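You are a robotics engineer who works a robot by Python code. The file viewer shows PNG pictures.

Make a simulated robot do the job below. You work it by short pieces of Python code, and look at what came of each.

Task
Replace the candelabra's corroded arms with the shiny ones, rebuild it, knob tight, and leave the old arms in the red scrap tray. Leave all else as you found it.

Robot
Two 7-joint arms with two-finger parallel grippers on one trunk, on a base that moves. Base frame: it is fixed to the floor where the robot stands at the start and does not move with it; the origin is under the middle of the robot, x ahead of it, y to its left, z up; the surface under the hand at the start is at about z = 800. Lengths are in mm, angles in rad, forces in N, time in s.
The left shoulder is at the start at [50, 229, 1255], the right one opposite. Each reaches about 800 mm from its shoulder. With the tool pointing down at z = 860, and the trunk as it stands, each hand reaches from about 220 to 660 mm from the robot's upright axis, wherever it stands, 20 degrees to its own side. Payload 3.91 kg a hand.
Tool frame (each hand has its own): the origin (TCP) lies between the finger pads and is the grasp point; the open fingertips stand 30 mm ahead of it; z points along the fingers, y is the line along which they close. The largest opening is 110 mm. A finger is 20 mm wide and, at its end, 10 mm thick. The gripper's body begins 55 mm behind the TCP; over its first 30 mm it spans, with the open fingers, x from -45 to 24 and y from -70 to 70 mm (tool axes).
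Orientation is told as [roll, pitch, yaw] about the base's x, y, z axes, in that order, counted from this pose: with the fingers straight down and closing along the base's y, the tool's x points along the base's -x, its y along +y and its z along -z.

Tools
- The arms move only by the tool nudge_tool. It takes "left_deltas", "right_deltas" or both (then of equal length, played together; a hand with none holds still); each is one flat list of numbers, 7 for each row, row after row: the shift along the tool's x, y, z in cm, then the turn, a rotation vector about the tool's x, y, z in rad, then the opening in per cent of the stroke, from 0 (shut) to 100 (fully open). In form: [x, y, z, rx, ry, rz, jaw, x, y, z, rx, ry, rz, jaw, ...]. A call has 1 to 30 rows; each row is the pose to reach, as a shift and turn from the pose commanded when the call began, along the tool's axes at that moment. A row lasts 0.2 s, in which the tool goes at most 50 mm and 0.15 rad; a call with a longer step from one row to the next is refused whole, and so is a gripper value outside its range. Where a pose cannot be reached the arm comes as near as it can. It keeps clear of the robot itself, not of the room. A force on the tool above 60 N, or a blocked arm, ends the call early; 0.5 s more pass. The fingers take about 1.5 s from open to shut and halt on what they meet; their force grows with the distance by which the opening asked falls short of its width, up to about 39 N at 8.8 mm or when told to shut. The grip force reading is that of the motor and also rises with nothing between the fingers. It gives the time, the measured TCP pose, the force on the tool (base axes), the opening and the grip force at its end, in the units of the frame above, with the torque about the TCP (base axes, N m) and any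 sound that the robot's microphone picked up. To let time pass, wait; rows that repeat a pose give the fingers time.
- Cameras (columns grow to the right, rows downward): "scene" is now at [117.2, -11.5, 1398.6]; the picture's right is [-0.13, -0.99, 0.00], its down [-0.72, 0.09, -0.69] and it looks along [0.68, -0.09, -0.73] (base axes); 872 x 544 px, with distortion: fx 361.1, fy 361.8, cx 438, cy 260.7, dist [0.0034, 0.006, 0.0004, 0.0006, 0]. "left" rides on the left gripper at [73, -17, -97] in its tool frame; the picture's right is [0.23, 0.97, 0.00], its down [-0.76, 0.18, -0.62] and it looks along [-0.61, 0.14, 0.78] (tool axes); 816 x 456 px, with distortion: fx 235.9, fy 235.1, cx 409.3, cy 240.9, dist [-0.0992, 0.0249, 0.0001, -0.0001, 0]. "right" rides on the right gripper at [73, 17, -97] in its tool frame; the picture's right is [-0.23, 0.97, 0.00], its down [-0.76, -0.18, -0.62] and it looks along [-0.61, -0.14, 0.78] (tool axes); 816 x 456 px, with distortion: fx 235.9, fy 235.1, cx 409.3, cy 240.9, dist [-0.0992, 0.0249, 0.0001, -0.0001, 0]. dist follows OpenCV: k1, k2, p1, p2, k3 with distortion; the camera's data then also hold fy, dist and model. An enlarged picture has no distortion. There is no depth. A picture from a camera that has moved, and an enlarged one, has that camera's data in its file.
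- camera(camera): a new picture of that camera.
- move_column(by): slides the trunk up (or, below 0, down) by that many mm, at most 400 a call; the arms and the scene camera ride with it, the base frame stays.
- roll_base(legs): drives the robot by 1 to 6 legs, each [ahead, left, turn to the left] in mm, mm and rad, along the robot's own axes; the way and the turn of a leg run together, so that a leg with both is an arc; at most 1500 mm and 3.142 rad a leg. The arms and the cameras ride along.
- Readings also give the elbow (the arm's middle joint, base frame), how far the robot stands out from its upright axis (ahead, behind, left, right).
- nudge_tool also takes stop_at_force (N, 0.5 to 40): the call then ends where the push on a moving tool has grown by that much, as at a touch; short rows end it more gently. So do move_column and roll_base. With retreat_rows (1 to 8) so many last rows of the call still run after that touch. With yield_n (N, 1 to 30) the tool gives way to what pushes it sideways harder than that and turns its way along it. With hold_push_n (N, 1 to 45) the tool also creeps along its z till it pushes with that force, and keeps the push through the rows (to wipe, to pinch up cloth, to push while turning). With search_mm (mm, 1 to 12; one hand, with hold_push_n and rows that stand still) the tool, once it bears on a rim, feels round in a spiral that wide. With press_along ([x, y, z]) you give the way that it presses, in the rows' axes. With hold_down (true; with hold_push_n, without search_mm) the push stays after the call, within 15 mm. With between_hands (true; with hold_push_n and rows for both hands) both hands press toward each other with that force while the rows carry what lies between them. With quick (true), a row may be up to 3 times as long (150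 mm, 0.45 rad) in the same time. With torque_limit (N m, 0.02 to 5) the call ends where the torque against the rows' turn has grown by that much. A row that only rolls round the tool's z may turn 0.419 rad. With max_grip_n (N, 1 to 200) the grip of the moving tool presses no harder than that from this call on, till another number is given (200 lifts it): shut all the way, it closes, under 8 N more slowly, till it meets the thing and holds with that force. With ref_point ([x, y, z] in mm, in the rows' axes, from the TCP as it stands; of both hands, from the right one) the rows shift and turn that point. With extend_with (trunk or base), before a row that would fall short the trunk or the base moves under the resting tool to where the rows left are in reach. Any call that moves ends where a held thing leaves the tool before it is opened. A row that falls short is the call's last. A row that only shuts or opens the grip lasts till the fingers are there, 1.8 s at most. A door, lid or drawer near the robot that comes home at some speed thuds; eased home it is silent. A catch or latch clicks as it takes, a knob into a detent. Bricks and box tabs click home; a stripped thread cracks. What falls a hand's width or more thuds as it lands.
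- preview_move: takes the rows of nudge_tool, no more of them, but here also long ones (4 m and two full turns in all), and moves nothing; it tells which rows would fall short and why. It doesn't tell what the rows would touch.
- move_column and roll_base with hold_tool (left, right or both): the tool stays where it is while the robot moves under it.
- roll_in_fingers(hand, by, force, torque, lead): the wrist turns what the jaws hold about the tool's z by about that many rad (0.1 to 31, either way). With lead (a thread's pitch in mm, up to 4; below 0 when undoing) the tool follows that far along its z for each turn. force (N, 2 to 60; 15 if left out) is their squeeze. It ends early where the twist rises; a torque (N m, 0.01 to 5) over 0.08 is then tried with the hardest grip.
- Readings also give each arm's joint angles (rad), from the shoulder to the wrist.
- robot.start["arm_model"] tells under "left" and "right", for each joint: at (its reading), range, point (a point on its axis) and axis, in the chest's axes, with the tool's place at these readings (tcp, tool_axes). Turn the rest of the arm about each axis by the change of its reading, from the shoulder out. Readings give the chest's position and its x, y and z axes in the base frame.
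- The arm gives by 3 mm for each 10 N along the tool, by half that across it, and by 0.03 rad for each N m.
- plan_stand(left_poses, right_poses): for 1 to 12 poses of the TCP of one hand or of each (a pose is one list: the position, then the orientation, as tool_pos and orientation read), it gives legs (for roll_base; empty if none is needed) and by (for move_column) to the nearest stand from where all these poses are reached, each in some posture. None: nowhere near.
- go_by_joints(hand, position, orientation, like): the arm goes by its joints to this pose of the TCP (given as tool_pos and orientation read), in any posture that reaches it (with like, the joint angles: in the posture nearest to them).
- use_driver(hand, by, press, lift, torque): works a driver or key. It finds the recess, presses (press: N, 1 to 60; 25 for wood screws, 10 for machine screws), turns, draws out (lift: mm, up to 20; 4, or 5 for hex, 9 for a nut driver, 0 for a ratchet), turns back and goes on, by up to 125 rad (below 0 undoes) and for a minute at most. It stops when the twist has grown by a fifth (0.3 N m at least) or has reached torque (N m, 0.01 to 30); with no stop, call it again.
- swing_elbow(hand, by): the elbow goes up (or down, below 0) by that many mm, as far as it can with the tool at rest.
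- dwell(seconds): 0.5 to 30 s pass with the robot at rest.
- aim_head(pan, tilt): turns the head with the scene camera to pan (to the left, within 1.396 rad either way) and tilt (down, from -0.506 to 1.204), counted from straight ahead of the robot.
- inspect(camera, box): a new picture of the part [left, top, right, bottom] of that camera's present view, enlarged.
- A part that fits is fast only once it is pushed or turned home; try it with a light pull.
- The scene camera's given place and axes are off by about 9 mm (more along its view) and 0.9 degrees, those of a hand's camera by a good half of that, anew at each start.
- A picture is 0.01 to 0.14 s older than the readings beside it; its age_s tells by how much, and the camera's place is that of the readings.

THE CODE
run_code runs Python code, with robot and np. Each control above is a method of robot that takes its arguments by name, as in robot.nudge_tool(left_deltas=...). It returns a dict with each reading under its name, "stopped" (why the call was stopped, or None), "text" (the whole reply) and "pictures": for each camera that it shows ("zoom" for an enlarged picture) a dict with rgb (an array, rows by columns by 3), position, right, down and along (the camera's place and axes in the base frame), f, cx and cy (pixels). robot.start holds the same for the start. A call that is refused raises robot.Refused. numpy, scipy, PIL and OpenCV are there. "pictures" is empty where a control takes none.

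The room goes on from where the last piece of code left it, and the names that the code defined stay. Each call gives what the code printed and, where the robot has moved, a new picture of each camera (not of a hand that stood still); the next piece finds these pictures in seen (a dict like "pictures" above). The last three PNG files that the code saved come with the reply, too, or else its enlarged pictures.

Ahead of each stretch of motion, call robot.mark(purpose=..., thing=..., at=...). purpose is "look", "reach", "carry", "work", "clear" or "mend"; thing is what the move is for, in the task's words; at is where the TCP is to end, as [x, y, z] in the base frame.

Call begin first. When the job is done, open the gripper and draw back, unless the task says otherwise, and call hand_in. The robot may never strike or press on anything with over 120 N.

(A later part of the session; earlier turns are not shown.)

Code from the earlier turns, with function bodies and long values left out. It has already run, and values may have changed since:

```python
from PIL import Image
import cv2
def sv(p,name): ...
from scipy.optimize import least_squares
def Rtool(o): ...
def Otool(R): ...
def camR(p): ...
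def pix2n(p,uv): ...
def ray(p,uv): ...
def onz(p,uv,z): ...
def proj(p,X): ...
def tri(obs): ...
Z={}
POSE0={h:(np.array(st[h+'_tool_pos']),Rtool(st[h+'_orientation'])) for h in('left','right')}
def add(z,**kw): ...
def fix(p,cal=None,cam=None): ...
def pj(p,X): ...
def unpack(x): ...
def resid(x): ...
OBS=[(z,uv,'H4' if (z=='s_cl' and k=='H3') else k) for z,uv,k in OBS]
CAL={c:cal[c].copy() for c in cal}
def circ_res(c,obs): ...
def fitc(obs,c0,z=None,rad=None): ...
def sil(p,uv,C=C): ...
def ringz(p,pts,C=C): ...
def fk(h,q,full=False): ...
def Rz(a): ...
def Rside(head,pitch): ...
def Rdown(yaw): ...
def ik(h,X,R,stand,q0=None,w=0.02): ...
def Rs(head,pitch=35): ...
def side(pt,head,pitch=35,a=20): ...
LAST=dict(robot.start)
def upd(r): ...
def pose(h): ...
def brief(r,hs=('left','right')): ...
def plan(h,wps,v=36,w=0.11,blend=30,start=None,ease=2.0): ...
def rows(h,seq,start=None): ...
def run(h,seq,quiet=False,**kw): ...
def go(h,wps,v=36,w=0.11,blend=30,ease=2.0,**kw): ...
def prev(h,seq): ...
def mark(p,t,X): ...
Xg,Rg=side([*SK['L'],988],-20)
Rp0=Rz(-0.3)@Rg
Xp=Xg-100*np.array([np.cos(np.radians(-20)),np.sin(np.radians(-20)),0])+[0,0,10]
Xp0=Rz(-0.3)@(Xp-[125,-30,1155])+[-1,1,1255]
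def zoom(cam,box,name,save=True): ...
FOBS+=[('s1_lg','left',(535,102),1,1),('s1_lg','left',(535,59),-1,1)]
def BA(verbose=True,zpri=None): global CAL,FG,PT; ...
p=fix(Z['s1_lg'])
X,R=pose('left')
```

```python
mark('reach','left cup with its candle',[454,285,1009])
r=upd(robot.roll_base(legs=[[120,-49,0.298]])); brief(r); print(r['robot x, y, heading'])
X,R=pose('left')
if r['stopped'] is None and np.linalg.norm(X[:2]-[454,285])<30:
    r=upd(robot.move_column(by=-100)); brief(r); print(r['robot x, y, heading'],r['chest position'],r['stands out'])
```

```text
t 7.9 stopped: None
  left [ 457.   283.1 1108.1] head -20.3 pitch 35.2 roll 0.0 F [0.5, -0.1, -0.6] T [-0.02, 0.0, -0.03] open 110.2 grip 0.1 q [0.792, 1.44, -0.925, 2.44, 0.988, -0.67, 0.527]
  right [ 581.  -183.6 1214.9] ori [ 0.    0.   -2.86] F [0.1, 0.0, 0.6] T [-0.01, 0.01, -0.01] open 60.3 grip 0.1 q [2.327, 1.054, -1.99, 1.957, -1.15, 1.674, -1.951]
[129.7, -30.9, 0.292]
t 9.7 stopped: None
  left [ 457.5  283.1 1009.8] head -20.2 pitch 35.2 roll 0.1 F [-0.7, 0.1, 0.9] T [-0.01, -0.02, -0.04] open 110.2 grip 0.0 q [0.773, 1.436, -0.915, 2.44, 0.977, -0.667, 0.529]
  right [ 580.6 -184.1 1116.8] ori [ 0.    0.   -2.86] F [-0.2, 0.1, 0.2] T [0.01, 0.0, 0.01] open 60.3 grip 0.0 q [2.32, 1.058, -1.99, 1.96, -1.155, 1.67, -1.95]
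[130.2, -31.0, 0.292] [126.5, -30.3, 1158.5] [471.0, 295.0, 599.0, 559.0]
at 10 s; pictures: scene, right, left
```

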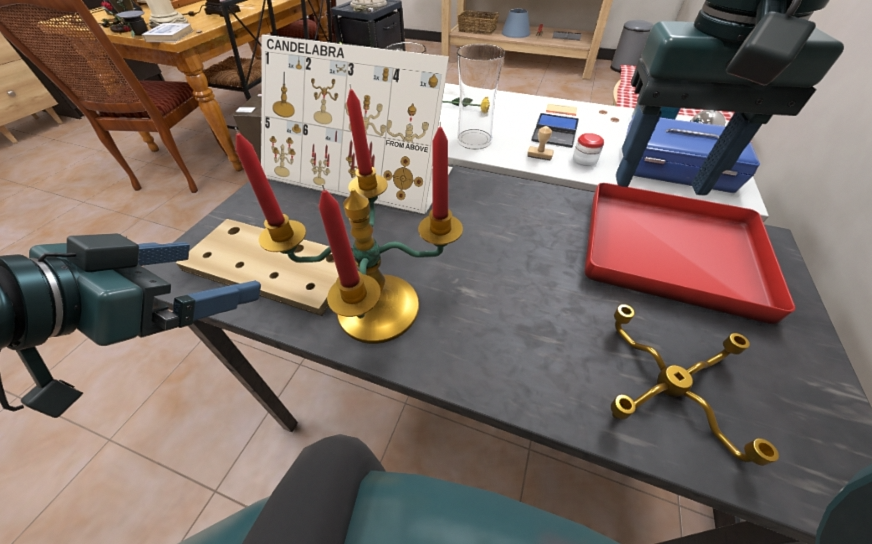

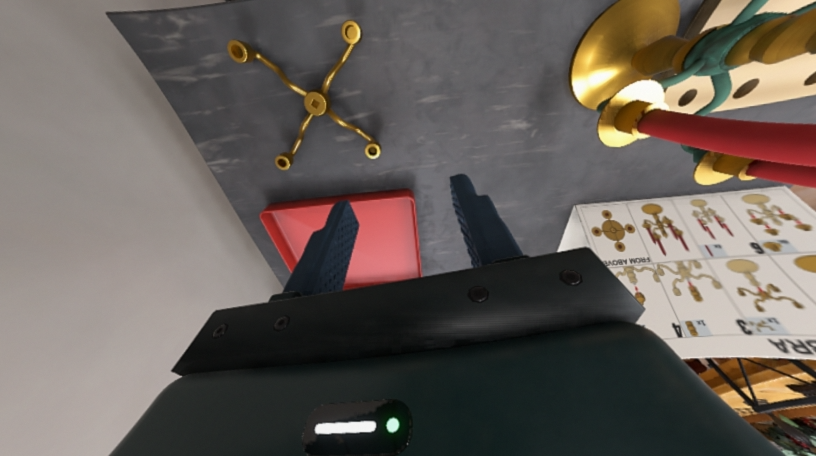

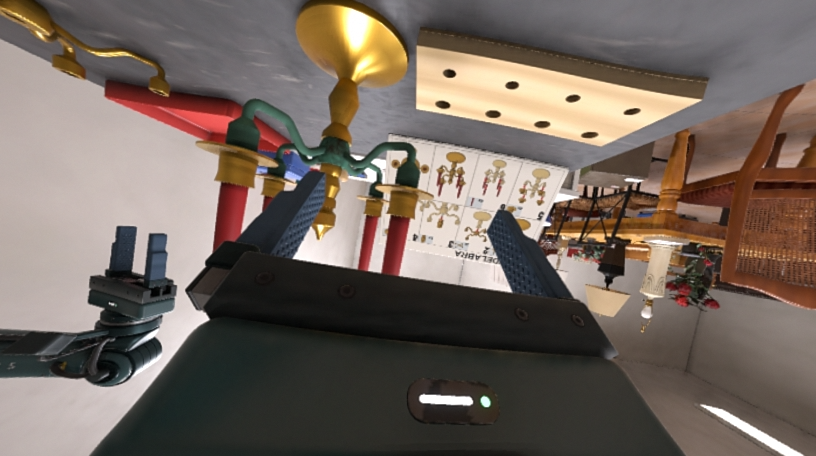

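```python
def raw(cam):
    p=robot.camera(camera=cam)['pictures'][cam]; p['cam']=cam; return p
def zat(cam,X,name,wd=None,save=False):
    p=fix(raw(cam)); u,v=proj(p,X)[0]; H,W=p['rgb'].shape[:2]; wd=wd or W/7; ht=wd*H/W
    b=[max(0,u-wd/2),max(0,v-ht/2),min(W,u+wd/2),min(H,v+ht/2)]
    return zoom(cam,b,name,save)
def blob(p,uv,rad):
    g=p['rgb'].astype(float).sum(2); g=cv2.GaussianBlur(g,(0,0),1.0); u,v=np.round(uv).astype(int)
    yy,xx=np.mgrid[:g.shape[0],:g.shape[1]]; d=np.hypot(xx-u,yy-v)
    lo=np.percentile(g[d<rad*0.4],70); hi=np.percentile(g[(d<rad*1.7)],80)
    n,lab=cv2.connectedComponents(((g<(lo+hi)/2+0.1*(hi-lo))&(d<rad*2.5)).astype(np.uint8))
    l=np.bincount(lab[d<rad*0.4].ravel(),minlength=n)[1:].argmax()+1
    cs,_=cv2.findContours((lab==l).astype(np.uint8),cv2.RETR_EXTERNAL,cv2.CHAIN_APPROX_NONE)
    c=max(cs,key=len); return cv2.fitEllipse(c),c[:,0]
tiles=[];NEW=[]
for cam,ks in(('left',['h1','h2','h3','h4','H2','H3','H4']),('scene',['h2','h3','h4','H4'])):
    for k in ks:
        nm=cam[0]+'2_'+k; p=zat(cam,PT[k],nm); pf=fix(p); uv=pj(pf,PT[k]); rad=(8 if k[0]=='h' else 11.3)*p['f']/((PT[k]-pf['position'])@pf['along'])
        el,c=blob(p,uv,rad); print(cam,k,uv,np.array(el[0]),np.array(el[1]),'d',onz(pf,el[0],PT[k][2])[0]-PT[k]); NEW.append((nm,el[0],k))
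        im=p['rgb'].copy(); cv2.ellipse(im,el,(0,255,0),1); u,v=np.round(uv).astype(int); tiles.append(cv2.getRectSubPix(im,(140,140),(float(u),float(v))))
tiles.append(tiles[-1]*0)
Image.fromarray(np.vstack([np.hstack(tiles[:6]),np.hstack(tiles[6:12])])).save('t.png')
zoom('scene',[225,75,475,230],'s2_top')
zoom('left',[300,120,460,260],'l2_c')
```

```text
left h1 [402.38 237.72] [406.71 250.09] [59.67 82.05] d [3.21 0.7  0.  ]
left h2 [400.13 237.37] [405.63 249.24] [53.12 86.54] d [3.34 1.77 0.  ]
left h3 [403.51 230.21] [410.9  241.27] [ 47.42 102.01] d [3.16 2.74 0.  ]
left h4 [423.05 221.39] [432.17 231.98] [ 42.78 124.3 ] d [2.97 3.45 0.  ]
left H2 [396.7  241.98] [401.63 253.63] [52.05 99.77] d [4.85 1.81 0.  ]
left H3 [396.54 236.59] [401.73 247.14] [ 47.11 108.23] d [4.58 2.69 0.  ]
left H4 [401.79 233.85] [406.99 243.96] [ 41.63 119.4 ] d [4.59 3.5  0.  ]
scene h2 [438.08 276.56] [432.46 277.7 ] [43.35 67.41] d [-0.57  1.22  0.  ]
scene h3 [438.99 276.62] [432.58 278.12] [40.14 67.36] d [-0.74  1.36  0.  ]
scene h4 [437.54 277.42] [431.29 278.42] [36.9  67.43] d [-0.59  1.42  0.  ]
scene H4 [438.43 276.68] [433.19 277.41] [47.78 88.11] d [-0.51  1.3   0.  ]
at 10 s; pictures: t.png, s2_top.png, l2_c.png
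```

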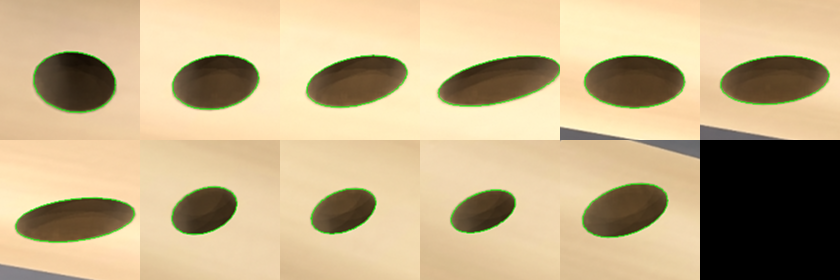

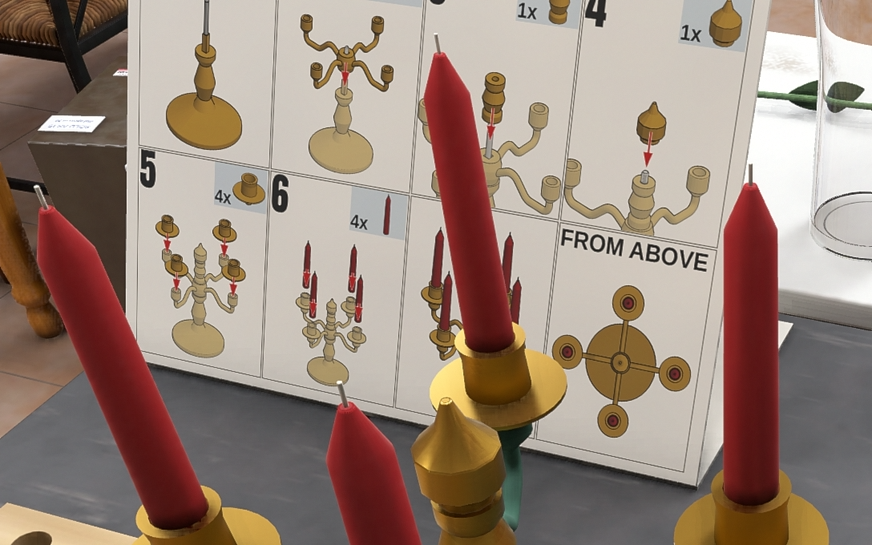

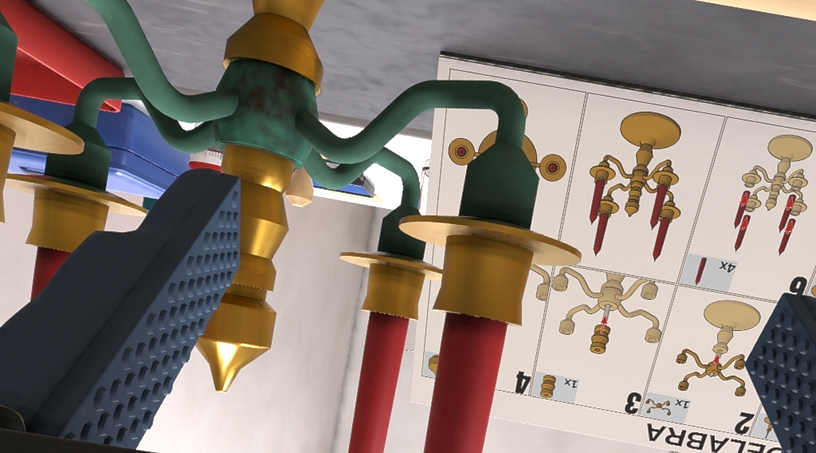

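```python
zoom('right',[215,10,400,180],'r2_arms')
zoom('scene',[600,295,790,475],'s2_arms')
zoom('right',[560,0,816,200],'r2_c')
```

```text
at 10 s; pictures: r2_arms.png, s2_arms.png, r2_c.png
```

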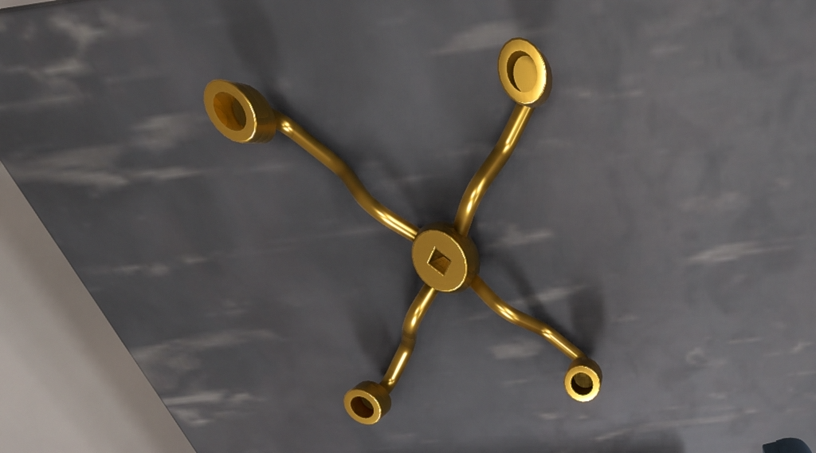

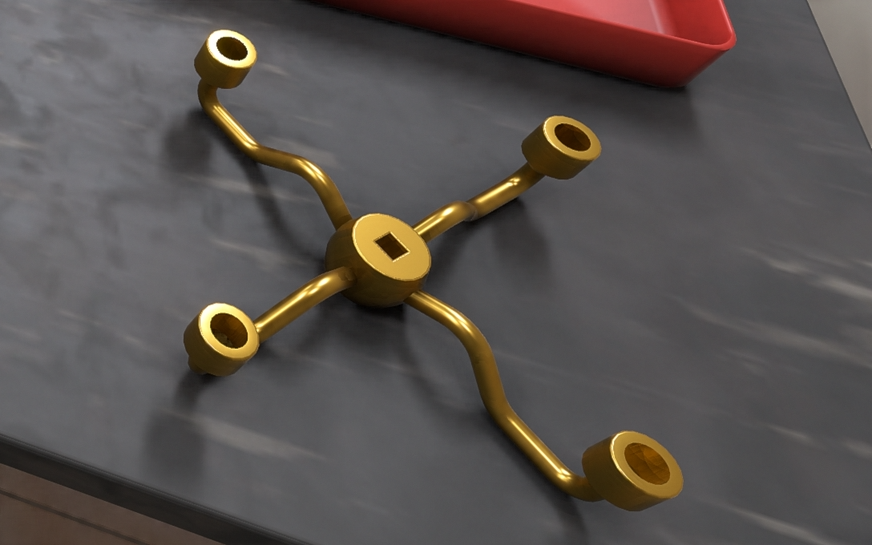

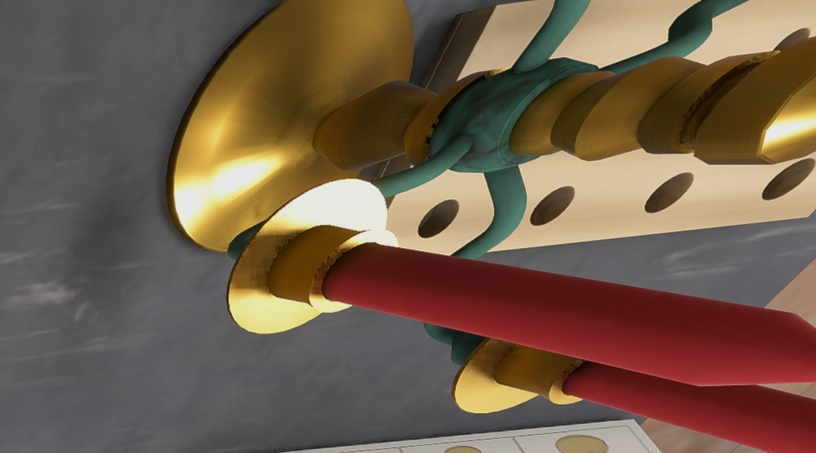

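```python
OBS+=NEW
add('s2_top',wF=(436.5,35.5),wR=(750.5,164.5),wN=(340,383.5),wL=(36.5,187),ktip=(446,401))
add('s_cl',wL=(121,22))
add('l2_c',ktip=(221.5,390.5))
add('r2_arms',aNR=(231,111.5),aNL=(523,71),aFR=(362.5,406.5),aFL=(582,384),hub=(439.5,261))
add('s2_arms',aFL=(231.5,47.5),aFR=(572.5,137),aNL=(228.5,331),aNR=(646.5,463.5),hub=(392,246))
add('r2_c',H1=(438.5,218.5),H2=(552.5,205.5),H3=(669,192.5))
BA()
```

```text
cost 50.25839247757879 fg [ 9.59 56.31 30.35]
scene [-0.24 -0.03  0.49] [ 9.95 -1.88  5.83] +- [0.09 0.07 0.08] [0.56 0.75 0.86]
left [-0.16  0.29  0.23] [-3.88  2.28 -5.71] +- [0.09 0.09 0.07] [0.39 0.54 0.73]
right [0.1  0.37 0.71] [2.34 3.97 0.46] +- [0.11 0.08 0.09] [0.38 0.55 0.76]
H1 [665.78 250.26 822.27] [0.97 0.71 0.79]
H2 [679.59 322.91 822.29] [0.95 0.68 0.77]
H3 [693.51 395.64 822.31] [1.07 0.79 0.81]
H4 [707.23 468.45 822.42] [1.14 0.94 0.82]
aFL [ 607.76 -242.77  848.1 ] [1.02 0.72 1.17]
aFR [ 579.82 -388.86  848.09] [1.06 1.06 1.2 ]
aNL [ 461.21 -214.62  848.19] [0.76 0.63 1.12]
aNR [ 433.6  -360.87  847.96] [0.84 0.94 1.17]
bFL [610.57 524.75 802.37] [1.26 1.36 1.25]
bFR [557.29 233.07 799.38] [1.46 0.84 1.92]
cBL [739.26 501.94 822.3 ] [1.26 1.04 0.83]
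cFL [611.55 525.69 822.38] [1.09 1.04 0.83]
cFR [555.07 231.13 822.39] [0.8  0.57 0.82]
h1 [596.9  263.38 822.38] [0.8  0.55 0.76]
h2 [610.81 336.   822.31] [0.85 0.64 0.75]
h3 [624.74 408.8  822.3 ] [0.96 0.78 0.79]
h4 [638.62 481.59 822.2 ] [1.07 0.95 0.82]
hub [ 520.32 -301.5   830.87] [0.93 0.88 1.32]
ktip [ 586.43  143.59 1041.93] [0.61 0.42 0.6 ]
wF [ 690.02  166.09 1122.7 ] [0.87 0.55 0.63]
wL [ 564.12  246.47 1123.13] [1.51 1.09 0.99]
wN [ 483.9   121.3  1122.66] [0.52 0.39 0.59]
wR [ 609.05   40.91 1122.74] [0.73 0.43 0.65]
at 10 s; pictures: none, as the robot has not moved
```

```python
C=np.mean([PT[k][:2] for k in('wF','wL','wN','wR')],0); ang=np.arctan2(*(PT['wF']-PT['wN'])[[1,0]])
RAD=105.3
SK={k:C+RAD*np.array([np.cos(ang+i*np.pi/2),np.sin(ang+i*np.pi/2)]) for i,k in enumerate('FLNR')}
print(C,np.degrees(ang),SK)
p=zoom('left',[375,135,440,230],'l2_L'); pf=fix(p)
def ring(c,z,r,n=90):
    a=np.linspace(0,2*np.pi,n); return np.c_[c[0]+r*np.cos(a),c[1]+r*np.sin(a),np.full(n,z)]
def overlay(p,curves,name,col=(0,255,0)):
    pf=fix(p); im=p['rgb'].copy()
    for X in curves:
        uv=proj(pf,X) if 'dist' in p else pj(pf,X)
        if len(X)==1: cv2.drawMarker(im,tuple(np.round(uv[0]).astype(int).tolist()),col,cv2.MARKER_CROSS,9)
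        else: cv2.polylines(im,[np.round(uv*16).astype(np.int32)],False,col,1,cv2.LINE_AA,4)
    Image.fromarray(im).save(name+'.png')
p2=fix(Z['l2_c'])
def sil2(p,uv,C):
    d=ray(p,uv)[0];o=p['position']; t=((C-o[:2])@d[:2])/(d[:2]@d[:2]); X=o+t*d
    return np.sign(np.cross(np.r_[d[:2],0],np.r_[X[:2]-C,0])[2])*np.linalg.norm(X[:2]-C),X[2]
for nm,a,b in(('dish',(400,226),(581,256)),('barrel low',(445,243),(523,255)),('barrel mid',(440,285),(519,297)),('rim',(434,311),(522,324)),('socket top',(460,213),(531,225)),('socket low',(469,163),(538,176)),('candle',(432,400),(496,400))):
    print(nm,np.round(sil2(p2,a,SK['L']),1),np.round(sil2(p2,b,SK['L']),1))
for nm,a,b in(('knob top',(196,343),(271,347)),('knob low',(215,305),(275,314)),('sp collar top',(236,285),(273,292)),('sp bulge',(240,222),(288,228)),('sp bot',(224,148),(294,160)),('hub top',(217,140),(304,158)),('hub bot',(231,63),(313,82)),('collar',(227,45),(324,70))):
    print(nm,np.round(sil2(p2,a,C),1),np.round(sil2(p2,b,C),1))
overlay(p,[ring(SK['L'],972.5,30),ring(SK['L'],995,15),ring(SK['L'],970,12)],'o')
```

```text
[586.77 143.69] 12.261025869197216 {'F': array([689.67, 166.05]), 'L': array([564.41, 246.59]), 'N': array([483.87, 121.33]), 'R': array([609.13,  40.79])}
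dish [-29.7 975.4] [ 29.8 973.9]
barrel low [-14.6 977.7] [ 11.1 976.7]
barrel mid [-13.8 991.3] [ 12.3 990.4]
rim [ -14.3 1000. ] [ 14.9 998.9]
socket top [-11.6 967.2] [ 11.9 966.6]
socket low [-11.5 950.9] [ 11.3 950.7]
candle [  -9.8 1028.8] [  11.  1025.1]
knob top [ -11.4 1026.7] [  15.9 1023.5]
knob low [  -6.9 1011.1] [  15.3 1010.3]
sp collar top [  -0.6 1002. ] [  13.2 1002. ]
sp bulge [ -2.9 978. ] [ 14.8 976.2]
sp bot [-12.6 952.2] [ 12.9 950. ]
hub top [-15.4 950. ] [ 16.4 948.3]
hub bot [-14.9 921. ] [ 15.1 919. ]
collar [-17.2 915.1] [ 18.3 913.5]
at 10 s; pictures: l2_L.png, o.png
```

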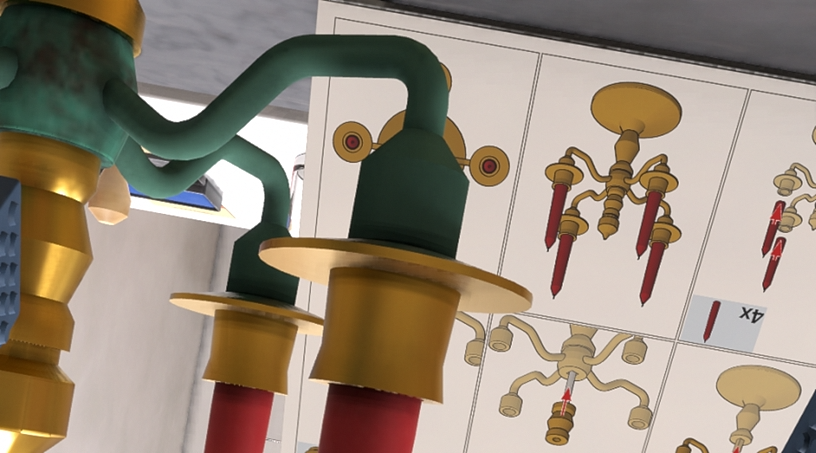

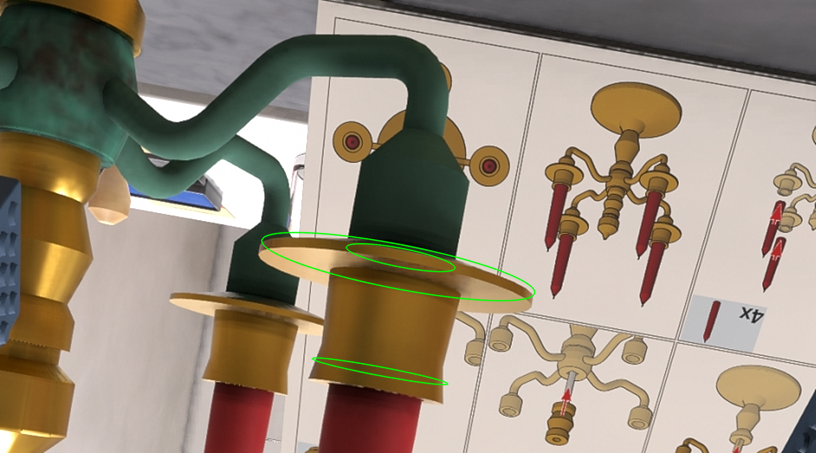

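```python
ZG=991.5
Xg,Rg=side([*SK['L'],ZG],-20)
mark('reach','left cup with its candle',Xg)
hv=lambda hd: np.array([np.cos(np.radians(hd)),np.sin(np.radians(hd)),0])
r=go('left',[(Xg-40*hv(-20)+[0,0,3],Rg,55),(Xg,Rg,42)],v=[22,16],blend=15)
print(Xg)
p=zoom('left',[320,100,500,260],'l3',False)
def tips(h):
    X,R=pose(h); o=LAST[h+'_opening']/2+FG[1]-55
    return [X+np.array([[9.6,s*o,-20],[9.6,s*o,FG[2]],[-9.6,s*o,FG[2]],[-9.6,s*o,-20]])@R.T for s in(1,-1)]
overlay(p,[ring(SK['L'],974.7,30),ring(SK['L'],999.5,15),ring(SK['L'],951,11.6)]+tips('left'),'o')
zoom('scene',[220,190,360,280],'s3')
```

```text
t 11.9 stopped: None
  left [ 549.9  252.8 1003.7] head -20.1 pitch 35.1 roll 0.1 F [0.2, -0.6, 0.0] T [-0.02, 0.01, -0.01] open 46.7 grip 0.0 q [0.888, 1.016, -0.949, 2.185, 0.895, -0.894, 0.489]
  | left joints allow a turn about the tool's z of: [4.538, -3.491]
[ 549.01  252.19 1002.97]
at 12 s; pictures: scene, left, o.png, s3.png
```

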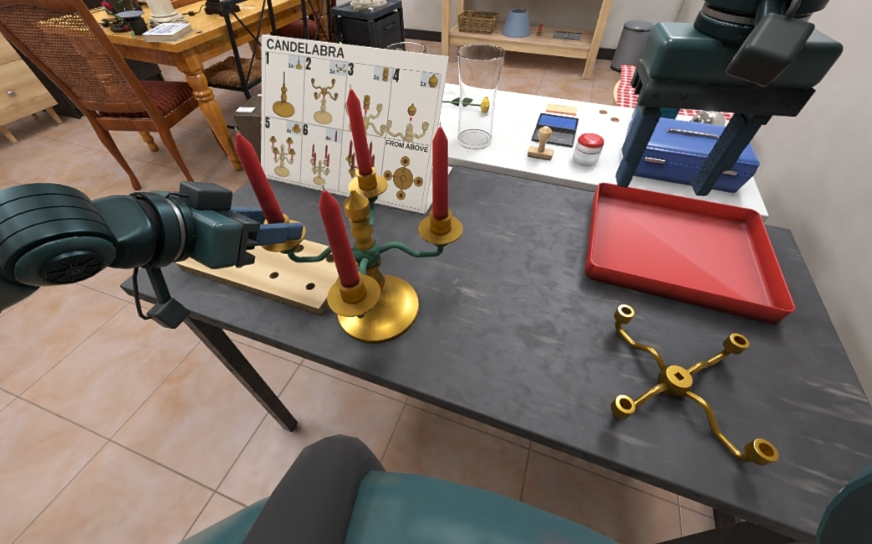

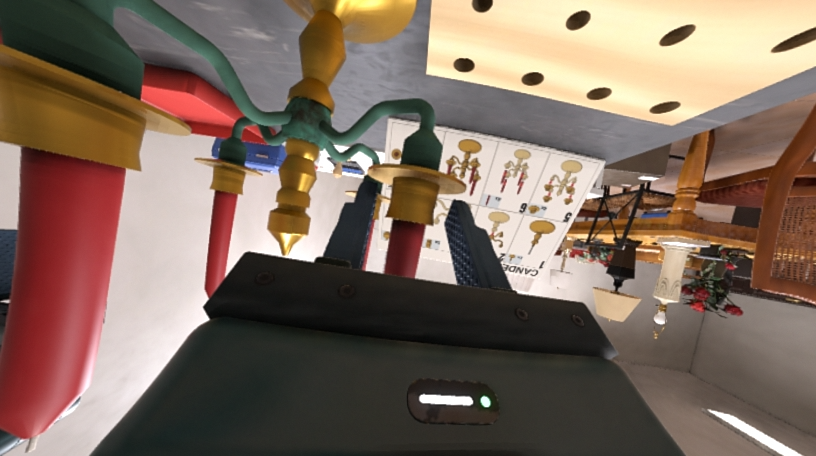

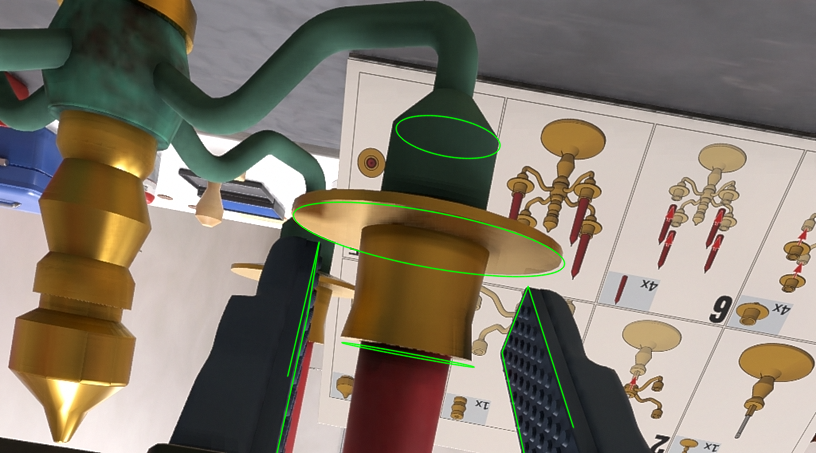

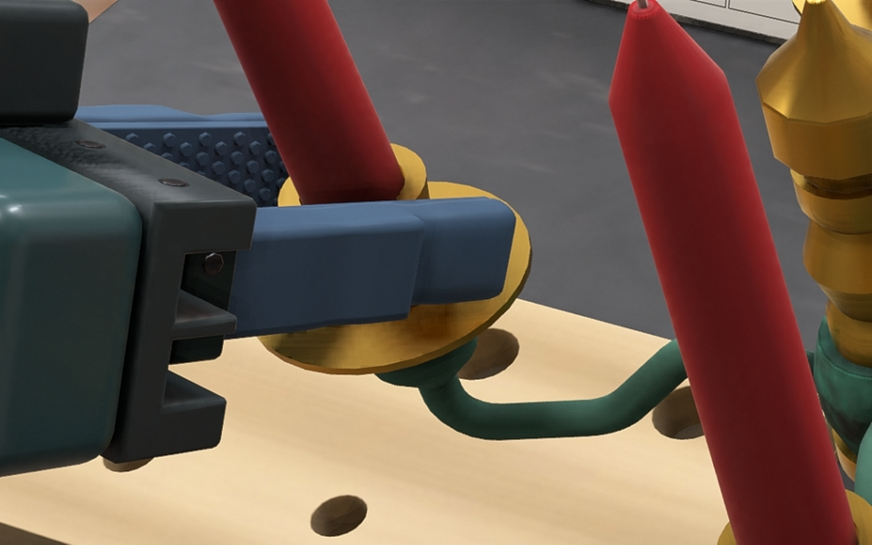

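```python
X,R=pose('left'); Xc=X-1.2*R[:,1]+[0,0,-0.8]
r=run('left',[(Xc,R,30),(Xc,R,0),(Xc,R,0),(Xc,R,0)])
GR={'L':pose('left')}
X,R=pose('left')
mark('carry','left cup with its candle',X+[0,0,30])
r=go('left',[(X+[0,0,30],R)],v=6,stop_at_force=4.5)
zoom('left',[320,80,500,240],'l4'); zoom('scene',[220,170,360,280],'s4')
```

```text
t 13.0 stopped: None
  left [ 548.7  251.1 1001. ] head -20.0 pitch 34.9 roll 0.2 F [-0.1, -0.4, 2.8] T [0.04, -0.02, 0.01] open 27.6 grip 39.0 q [0.883, 1.016, -0.951, 2.189, 0.885, -0.892, 0.494]
  | left joints allow a turn about the tool's z of: [4.712, -3.491]
t 14.8 stopped: None
  left [ 549.4  250.8 1030.6] head -20.2 pitch 35.0 roll 0.0 F [0.1, -0.2, -1.3] T [0.01, 0.0, -0.01] open 27.6 grip 39.3 q [0.951, 1.011, -0.922, 2.201, 0.962, -0.96, 0.489]
  | left joints allow a turn about the tool's z of: [4.538, -3.665]
at 15 s; pictures: scene, left, l4.png, s4.png
```

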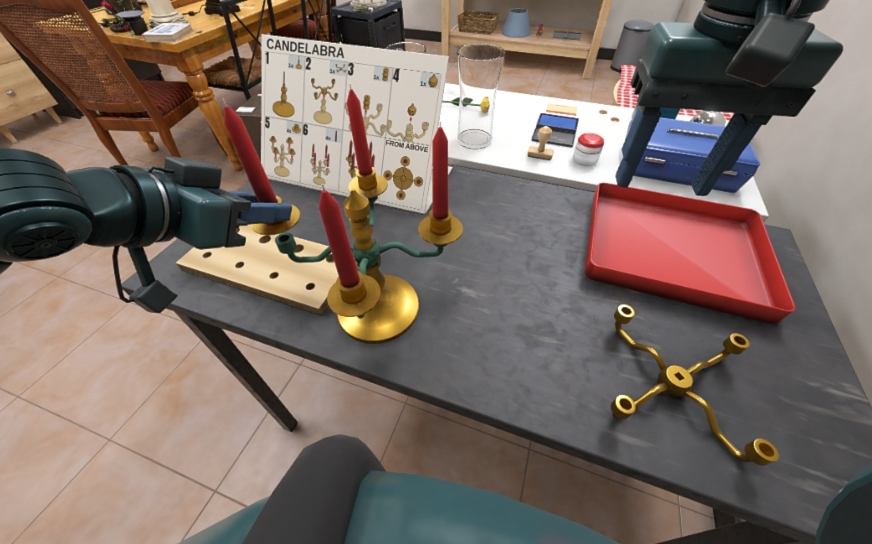

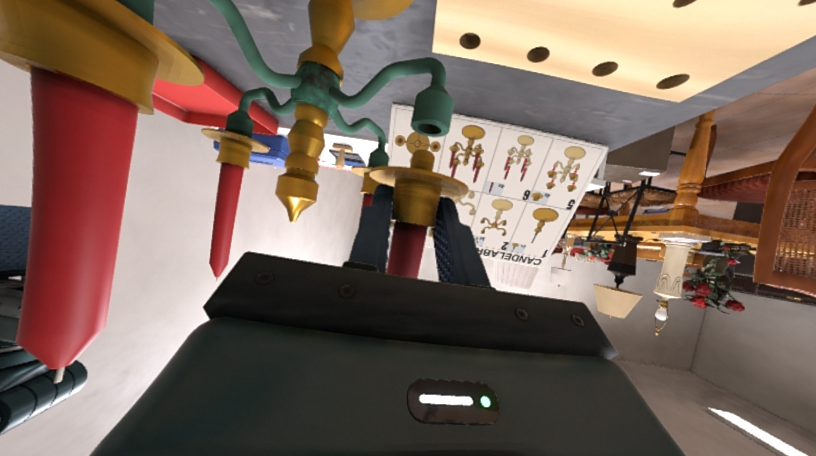

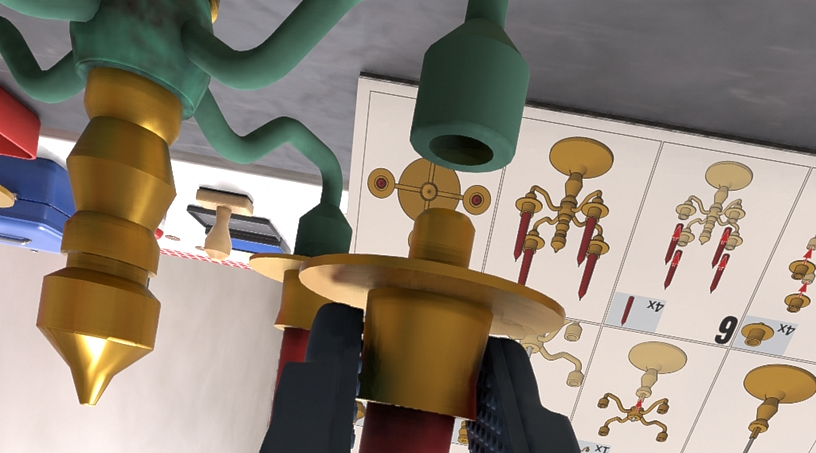

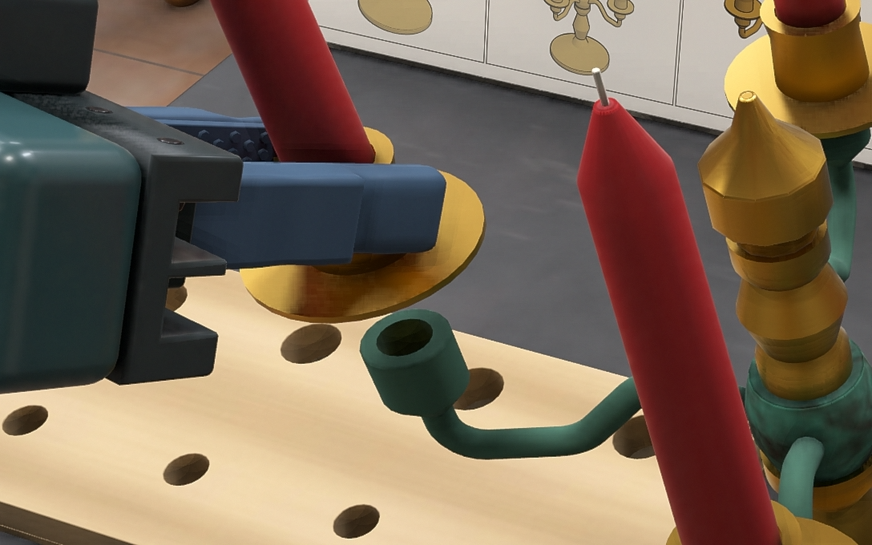

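```python
pl,psn=fix(Z['l4']),fix(Z['s4'])
print('socket in',fitc([(pl,[(428,145),(440,135),(465,136),(494,156),(480,165),(450,161)]),(psn,[(378,342),(388,326),(410,320),(432,332),(422,350),(398,356)])],[*SK['L'],967,7.2]))
print('socket out',fitc([(pl,[(411,142),(430,123),(470,124),(513,157),(490,171),(440,164)])],[*SK['L'],967,11.5],rad=11.7))
d=fitc([(psn,[(243,280),(270,308),(330,321),(400,311),(460,270),(484,222),(470,188),(447,171)]),(pl,[(300,272),(315,262),(565,318),(555,332),(520,337),(320,294)])],[*SK['L'],1004,30]); print('dish',d)
for nm,a,b in(('peg end',(427,209),(462,214)),('peg chamf',(415,216),(474,226)),('peg top',(409,255),(469,265)),('rim',(358,400),(473,417))):
    print(nm,np.round(sil2(pl,a,SK['L']),1),np.round(sil2(pl,b,SK['L']),1))
print(pose('left')[0],GR['L'][0])
print('ktip',tri([(pl,(89,404)),(psn,(747,98))]),PT['ktip'])
print('wN',onz(psn,(596,71),PT['wN'][2]),PT['wN'])
```

```text
socket in (array([563.19, 245.94, 968.78,   7.27]), np.float64(0.5826820628949978))
socket out (array([564.55, 246.41, 967.89,  11.7 ]), np.float64(0.14088027408496095))
dish (array([ 563.03,  245.78, 1003.51,   30.67]), np.float64(1.0358408813993056))
peg end [ -5.4 982.6] [  2.5 982.2]
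peg chamf [ -7.8 984.6] [  5.7 984.4]
peg top [ -7.6 993.4] [  6.2 993.1]
rim [ -13.1 1027.6] [  13.4 1026.6]
[ 549.4  250.8 1030.6] [ 548.7  251.1 1001. ]
ktip (array([ 586.22,  144.2 , 1041.78]), array([0.6, 0.6])) [ 586.43  143.59 1041.93]
wN [[ 483.45  121.42 1122.66]] [ 483.9   121.3  1122.66]
at 15 s; pictures: none, as the robot has not moved
```

```python
X,R=pose('left'); PB=R.T@(np.array([563.5,245.9,982.3])-X); print('PB',PB)
def peg(pt,head,pb=None):
    R=Rs(head); return np.array(pt,float)-R@(PB if pb is None else pb),R
ZR=822.3
tgt=peg([*PT['h4'][:2],ZR+6],-10)
mark('carry','left cup with its candle',peg([*PT['h4'][:2],ZR-15],-10)[0])
r=go('left',[peg([582,310,985],-18),peg([*PT['h4'][:2],ZR+55],-10),tgt],v=[32,36,20],blend=[40,40])
def look(name,pt,lw=170,sw=110):
    a=zat('left',pt,name+'l',lw); b=zat('scene',pt,name+'s',sw); return a,b
def pegnow(pb=None):
    X,R=pose('left'); return X+R@(PB if pb is None else pb)
def cupcurves(b): return [ring(b,b[2],5),ring(b,b[2]+21.2,30.2),ring(b,b[2]+45,14.5)]
b=pegnow(); print(b)
a_,b_=look('k',b+[0,0,10])
overlay(a_,cupcurves(b)+[ring(PT['h4'],ZR,7.9)],'ol'); overlay(b_,cupcurves(b)+[ring(PT['h4'],ZR,7.9),ring(PT['h3'],ZR,7.9)],'os')
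```

```text
PB [31.01  0.24 39.93]
t 17.7 stopped: None
  left [622.8 485.2 876.5] head -10.0 pitch 35.1 roll 0.0 F [0.4, 0.1, -2.5] T [0.02, 0.02, 0.05] open 27.6 grip 39.0 q [0.798, 0.965, -0.934, 1.332, 1.532, -0.522, -0.435]
  | left joints allow a turn about the tool's z of: [2.443, -3.491]
[637.5  482.88 828.19]
at 18 s; pictures: scene, left, ol.png, os.png
```

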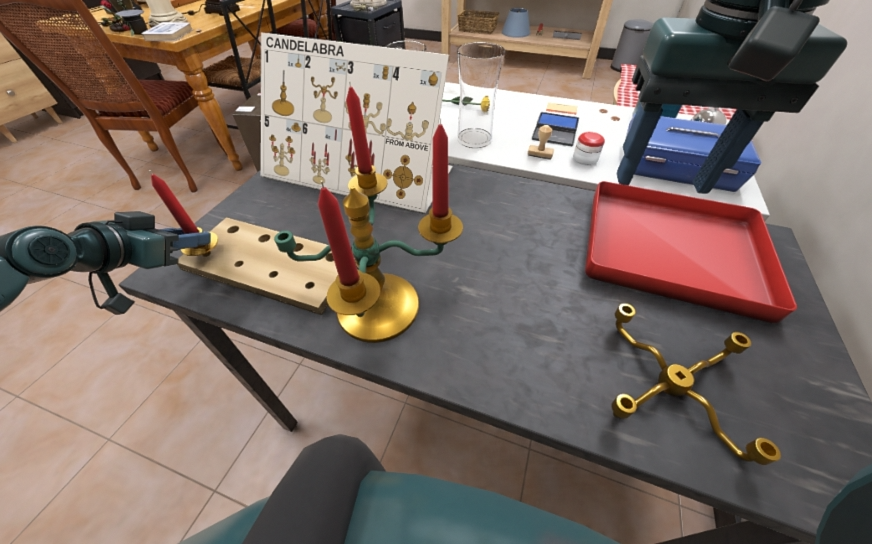

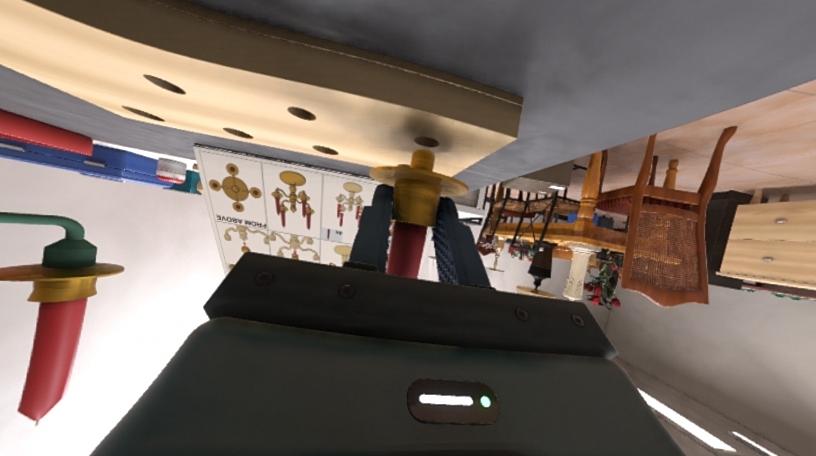

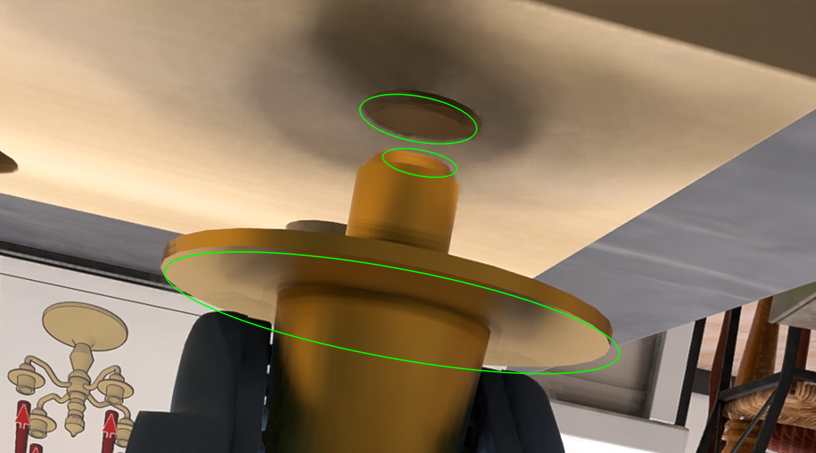

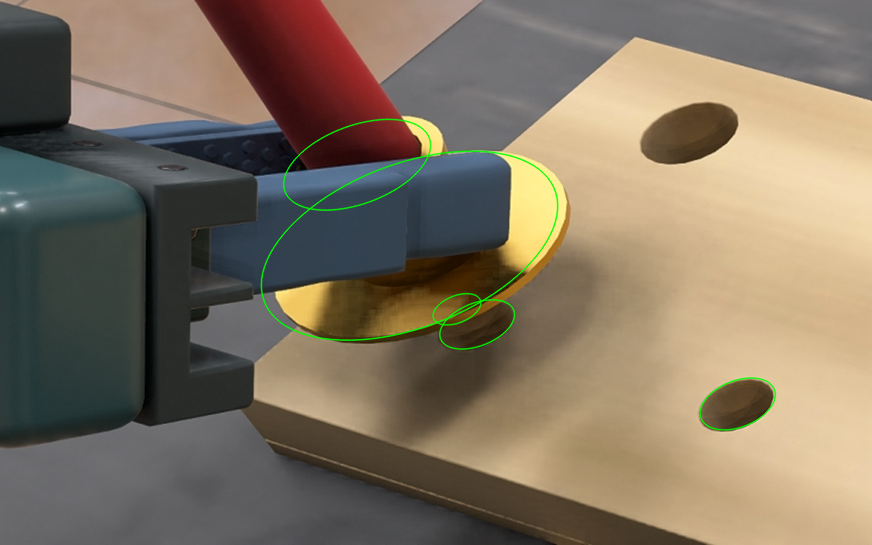

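```python
pl,psn=fix(Z['kl']),fix(Z['ks'])
d=fitc([(psn,[(277,295),(290,320),(330,338),(480,308),(540,260),(567,205),(555,172),(520,154)]),(pl,[(162,268),(180,251),(235,250),(610,345),(595,364),(550,371),(200,310)])],[638,481,849,30]); print('dish',d)
X,R=pose('left')
r=go('left',[(X+[-0.8,-0.3,-5],R),(X+[-0.8,-0.3,-26],R)],v=5,blend=3,stop_at_force=4)
print(pegnow())
a_,b_=look('k',pegnow()+[0,0,20])
```

```text
dish (array([638.21, 480.9 , 849.48,  30.4 ]), np.float64(0.6914237673135925))
t 19.8 stopped: stopped in row 8 (left hand): the force on the tool changed by as much as was asked; the commanded pose now lies on the row's line, as far along as the tool got
  left [620.  482.9 856.6] head -9.9 pitch 34.9 roll 0.1 F [-0.5, -0.2, -1.0] T [-0.02, -0.01, 0.0] open 27.6 grip 38.9 q [0.761, 0.939, -0.922, 1.293, 1.559, -0.494, -0.496]
  | left joints allow a turn about the tool's z of: [2.443, -3.491]
  | stopped in row 8 (left hand): the force on the tool changed by as much as was asked; the commanded pose now lies on the row's line, as far along as the tool got
[634.8  480.6  808.32]
at 20 s; pictures: scene, left, 083_zoom.png, 085_zoom.png
```

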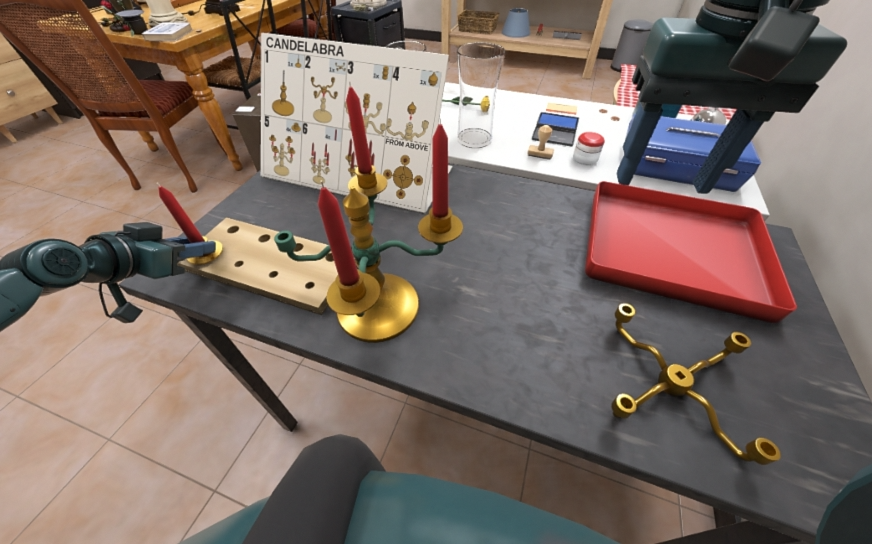

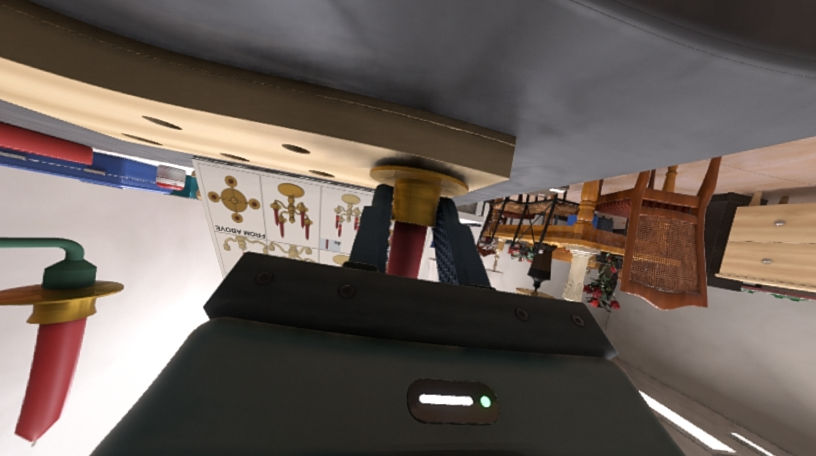

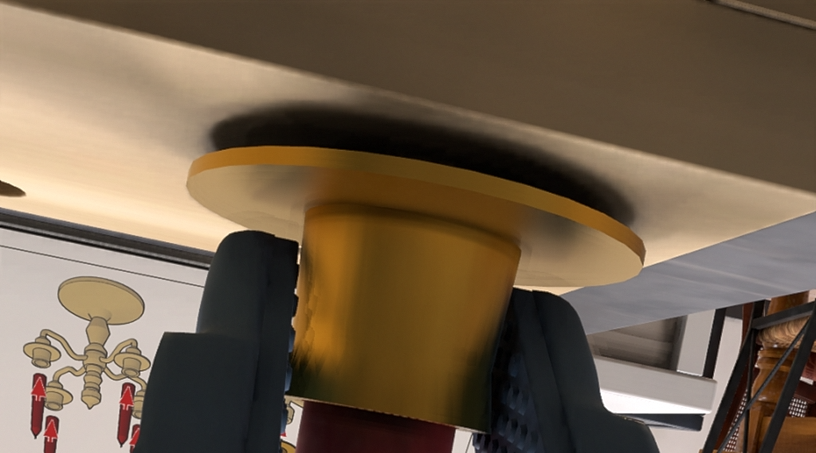

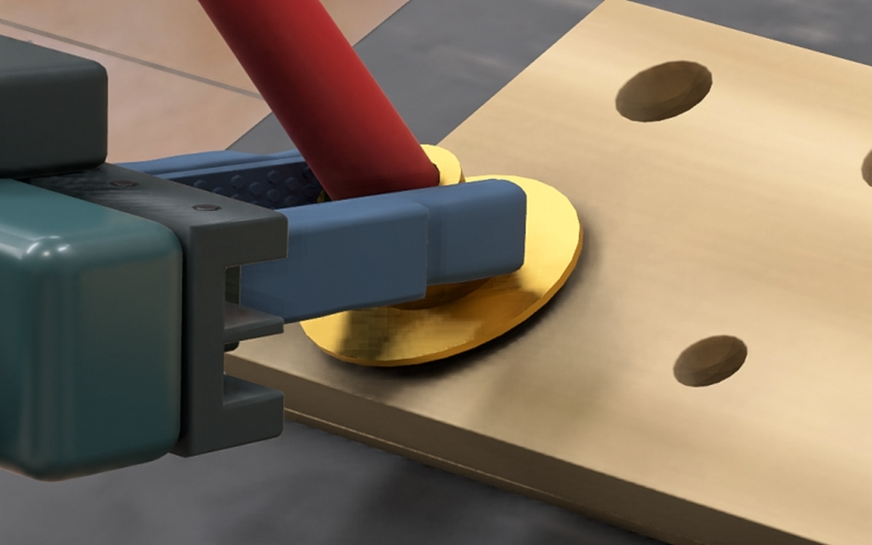

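```python
pl,psn=fix(Z['kl']),fix(Z['ks'])
d=fitc([(psn,[(303,322),(320,347),(365,362),(500,325),(555,282),(578,230),(565,195),(530,176)]),(pl,[(188,183),(205,168),(260,164),(642,265),(625,281),(580,286),(230,226)])],[638,481,829,30]); print('dish',d)
print('h3',onz(psn,(710,360.5),ZR),PT['h3'],'H4',onz(psn,(663.5,91.5),ZR),PT['H4'])
print(LAST['chest position'],LAST['robot x, y, heading'],LAST['chest axes'])
def fkb(h):
    T,R=fk(h,LAST[h+'_joint angles']); A=np.array(LAST['chest axes']).T
    return np.array(LAST['chest position'])+A@T
print(fkb('left'),pose('left')[0],fkb('right'),pose('right')[0])
```

```text
dish (array([637.57, 480.56, 827.85,  29.87]), np.float64(0.9935030721739059))
h3 [[624.17 408.73 822.3 ]] [624.74 408.8  822.3 ] H4 [[706.63 468.37 822.3 ]] [707.23 468.45 822.42]
[125.8, -29.5, 1155.6] [130.2, -31.0, 0.292] [[0.9568, 0.2909, 0.0001], [-0.2909, 0.9568, 0.0], [-0.0001, 0.0, 1.0]]
[621.09 485.53 855.7 ] [620.  482.9 856.6] [ 579.79 -183.38 1114.64] [ 579.2 -184.2 1114.7]
at 20 s; pictures: none, as the robot has not moved
```

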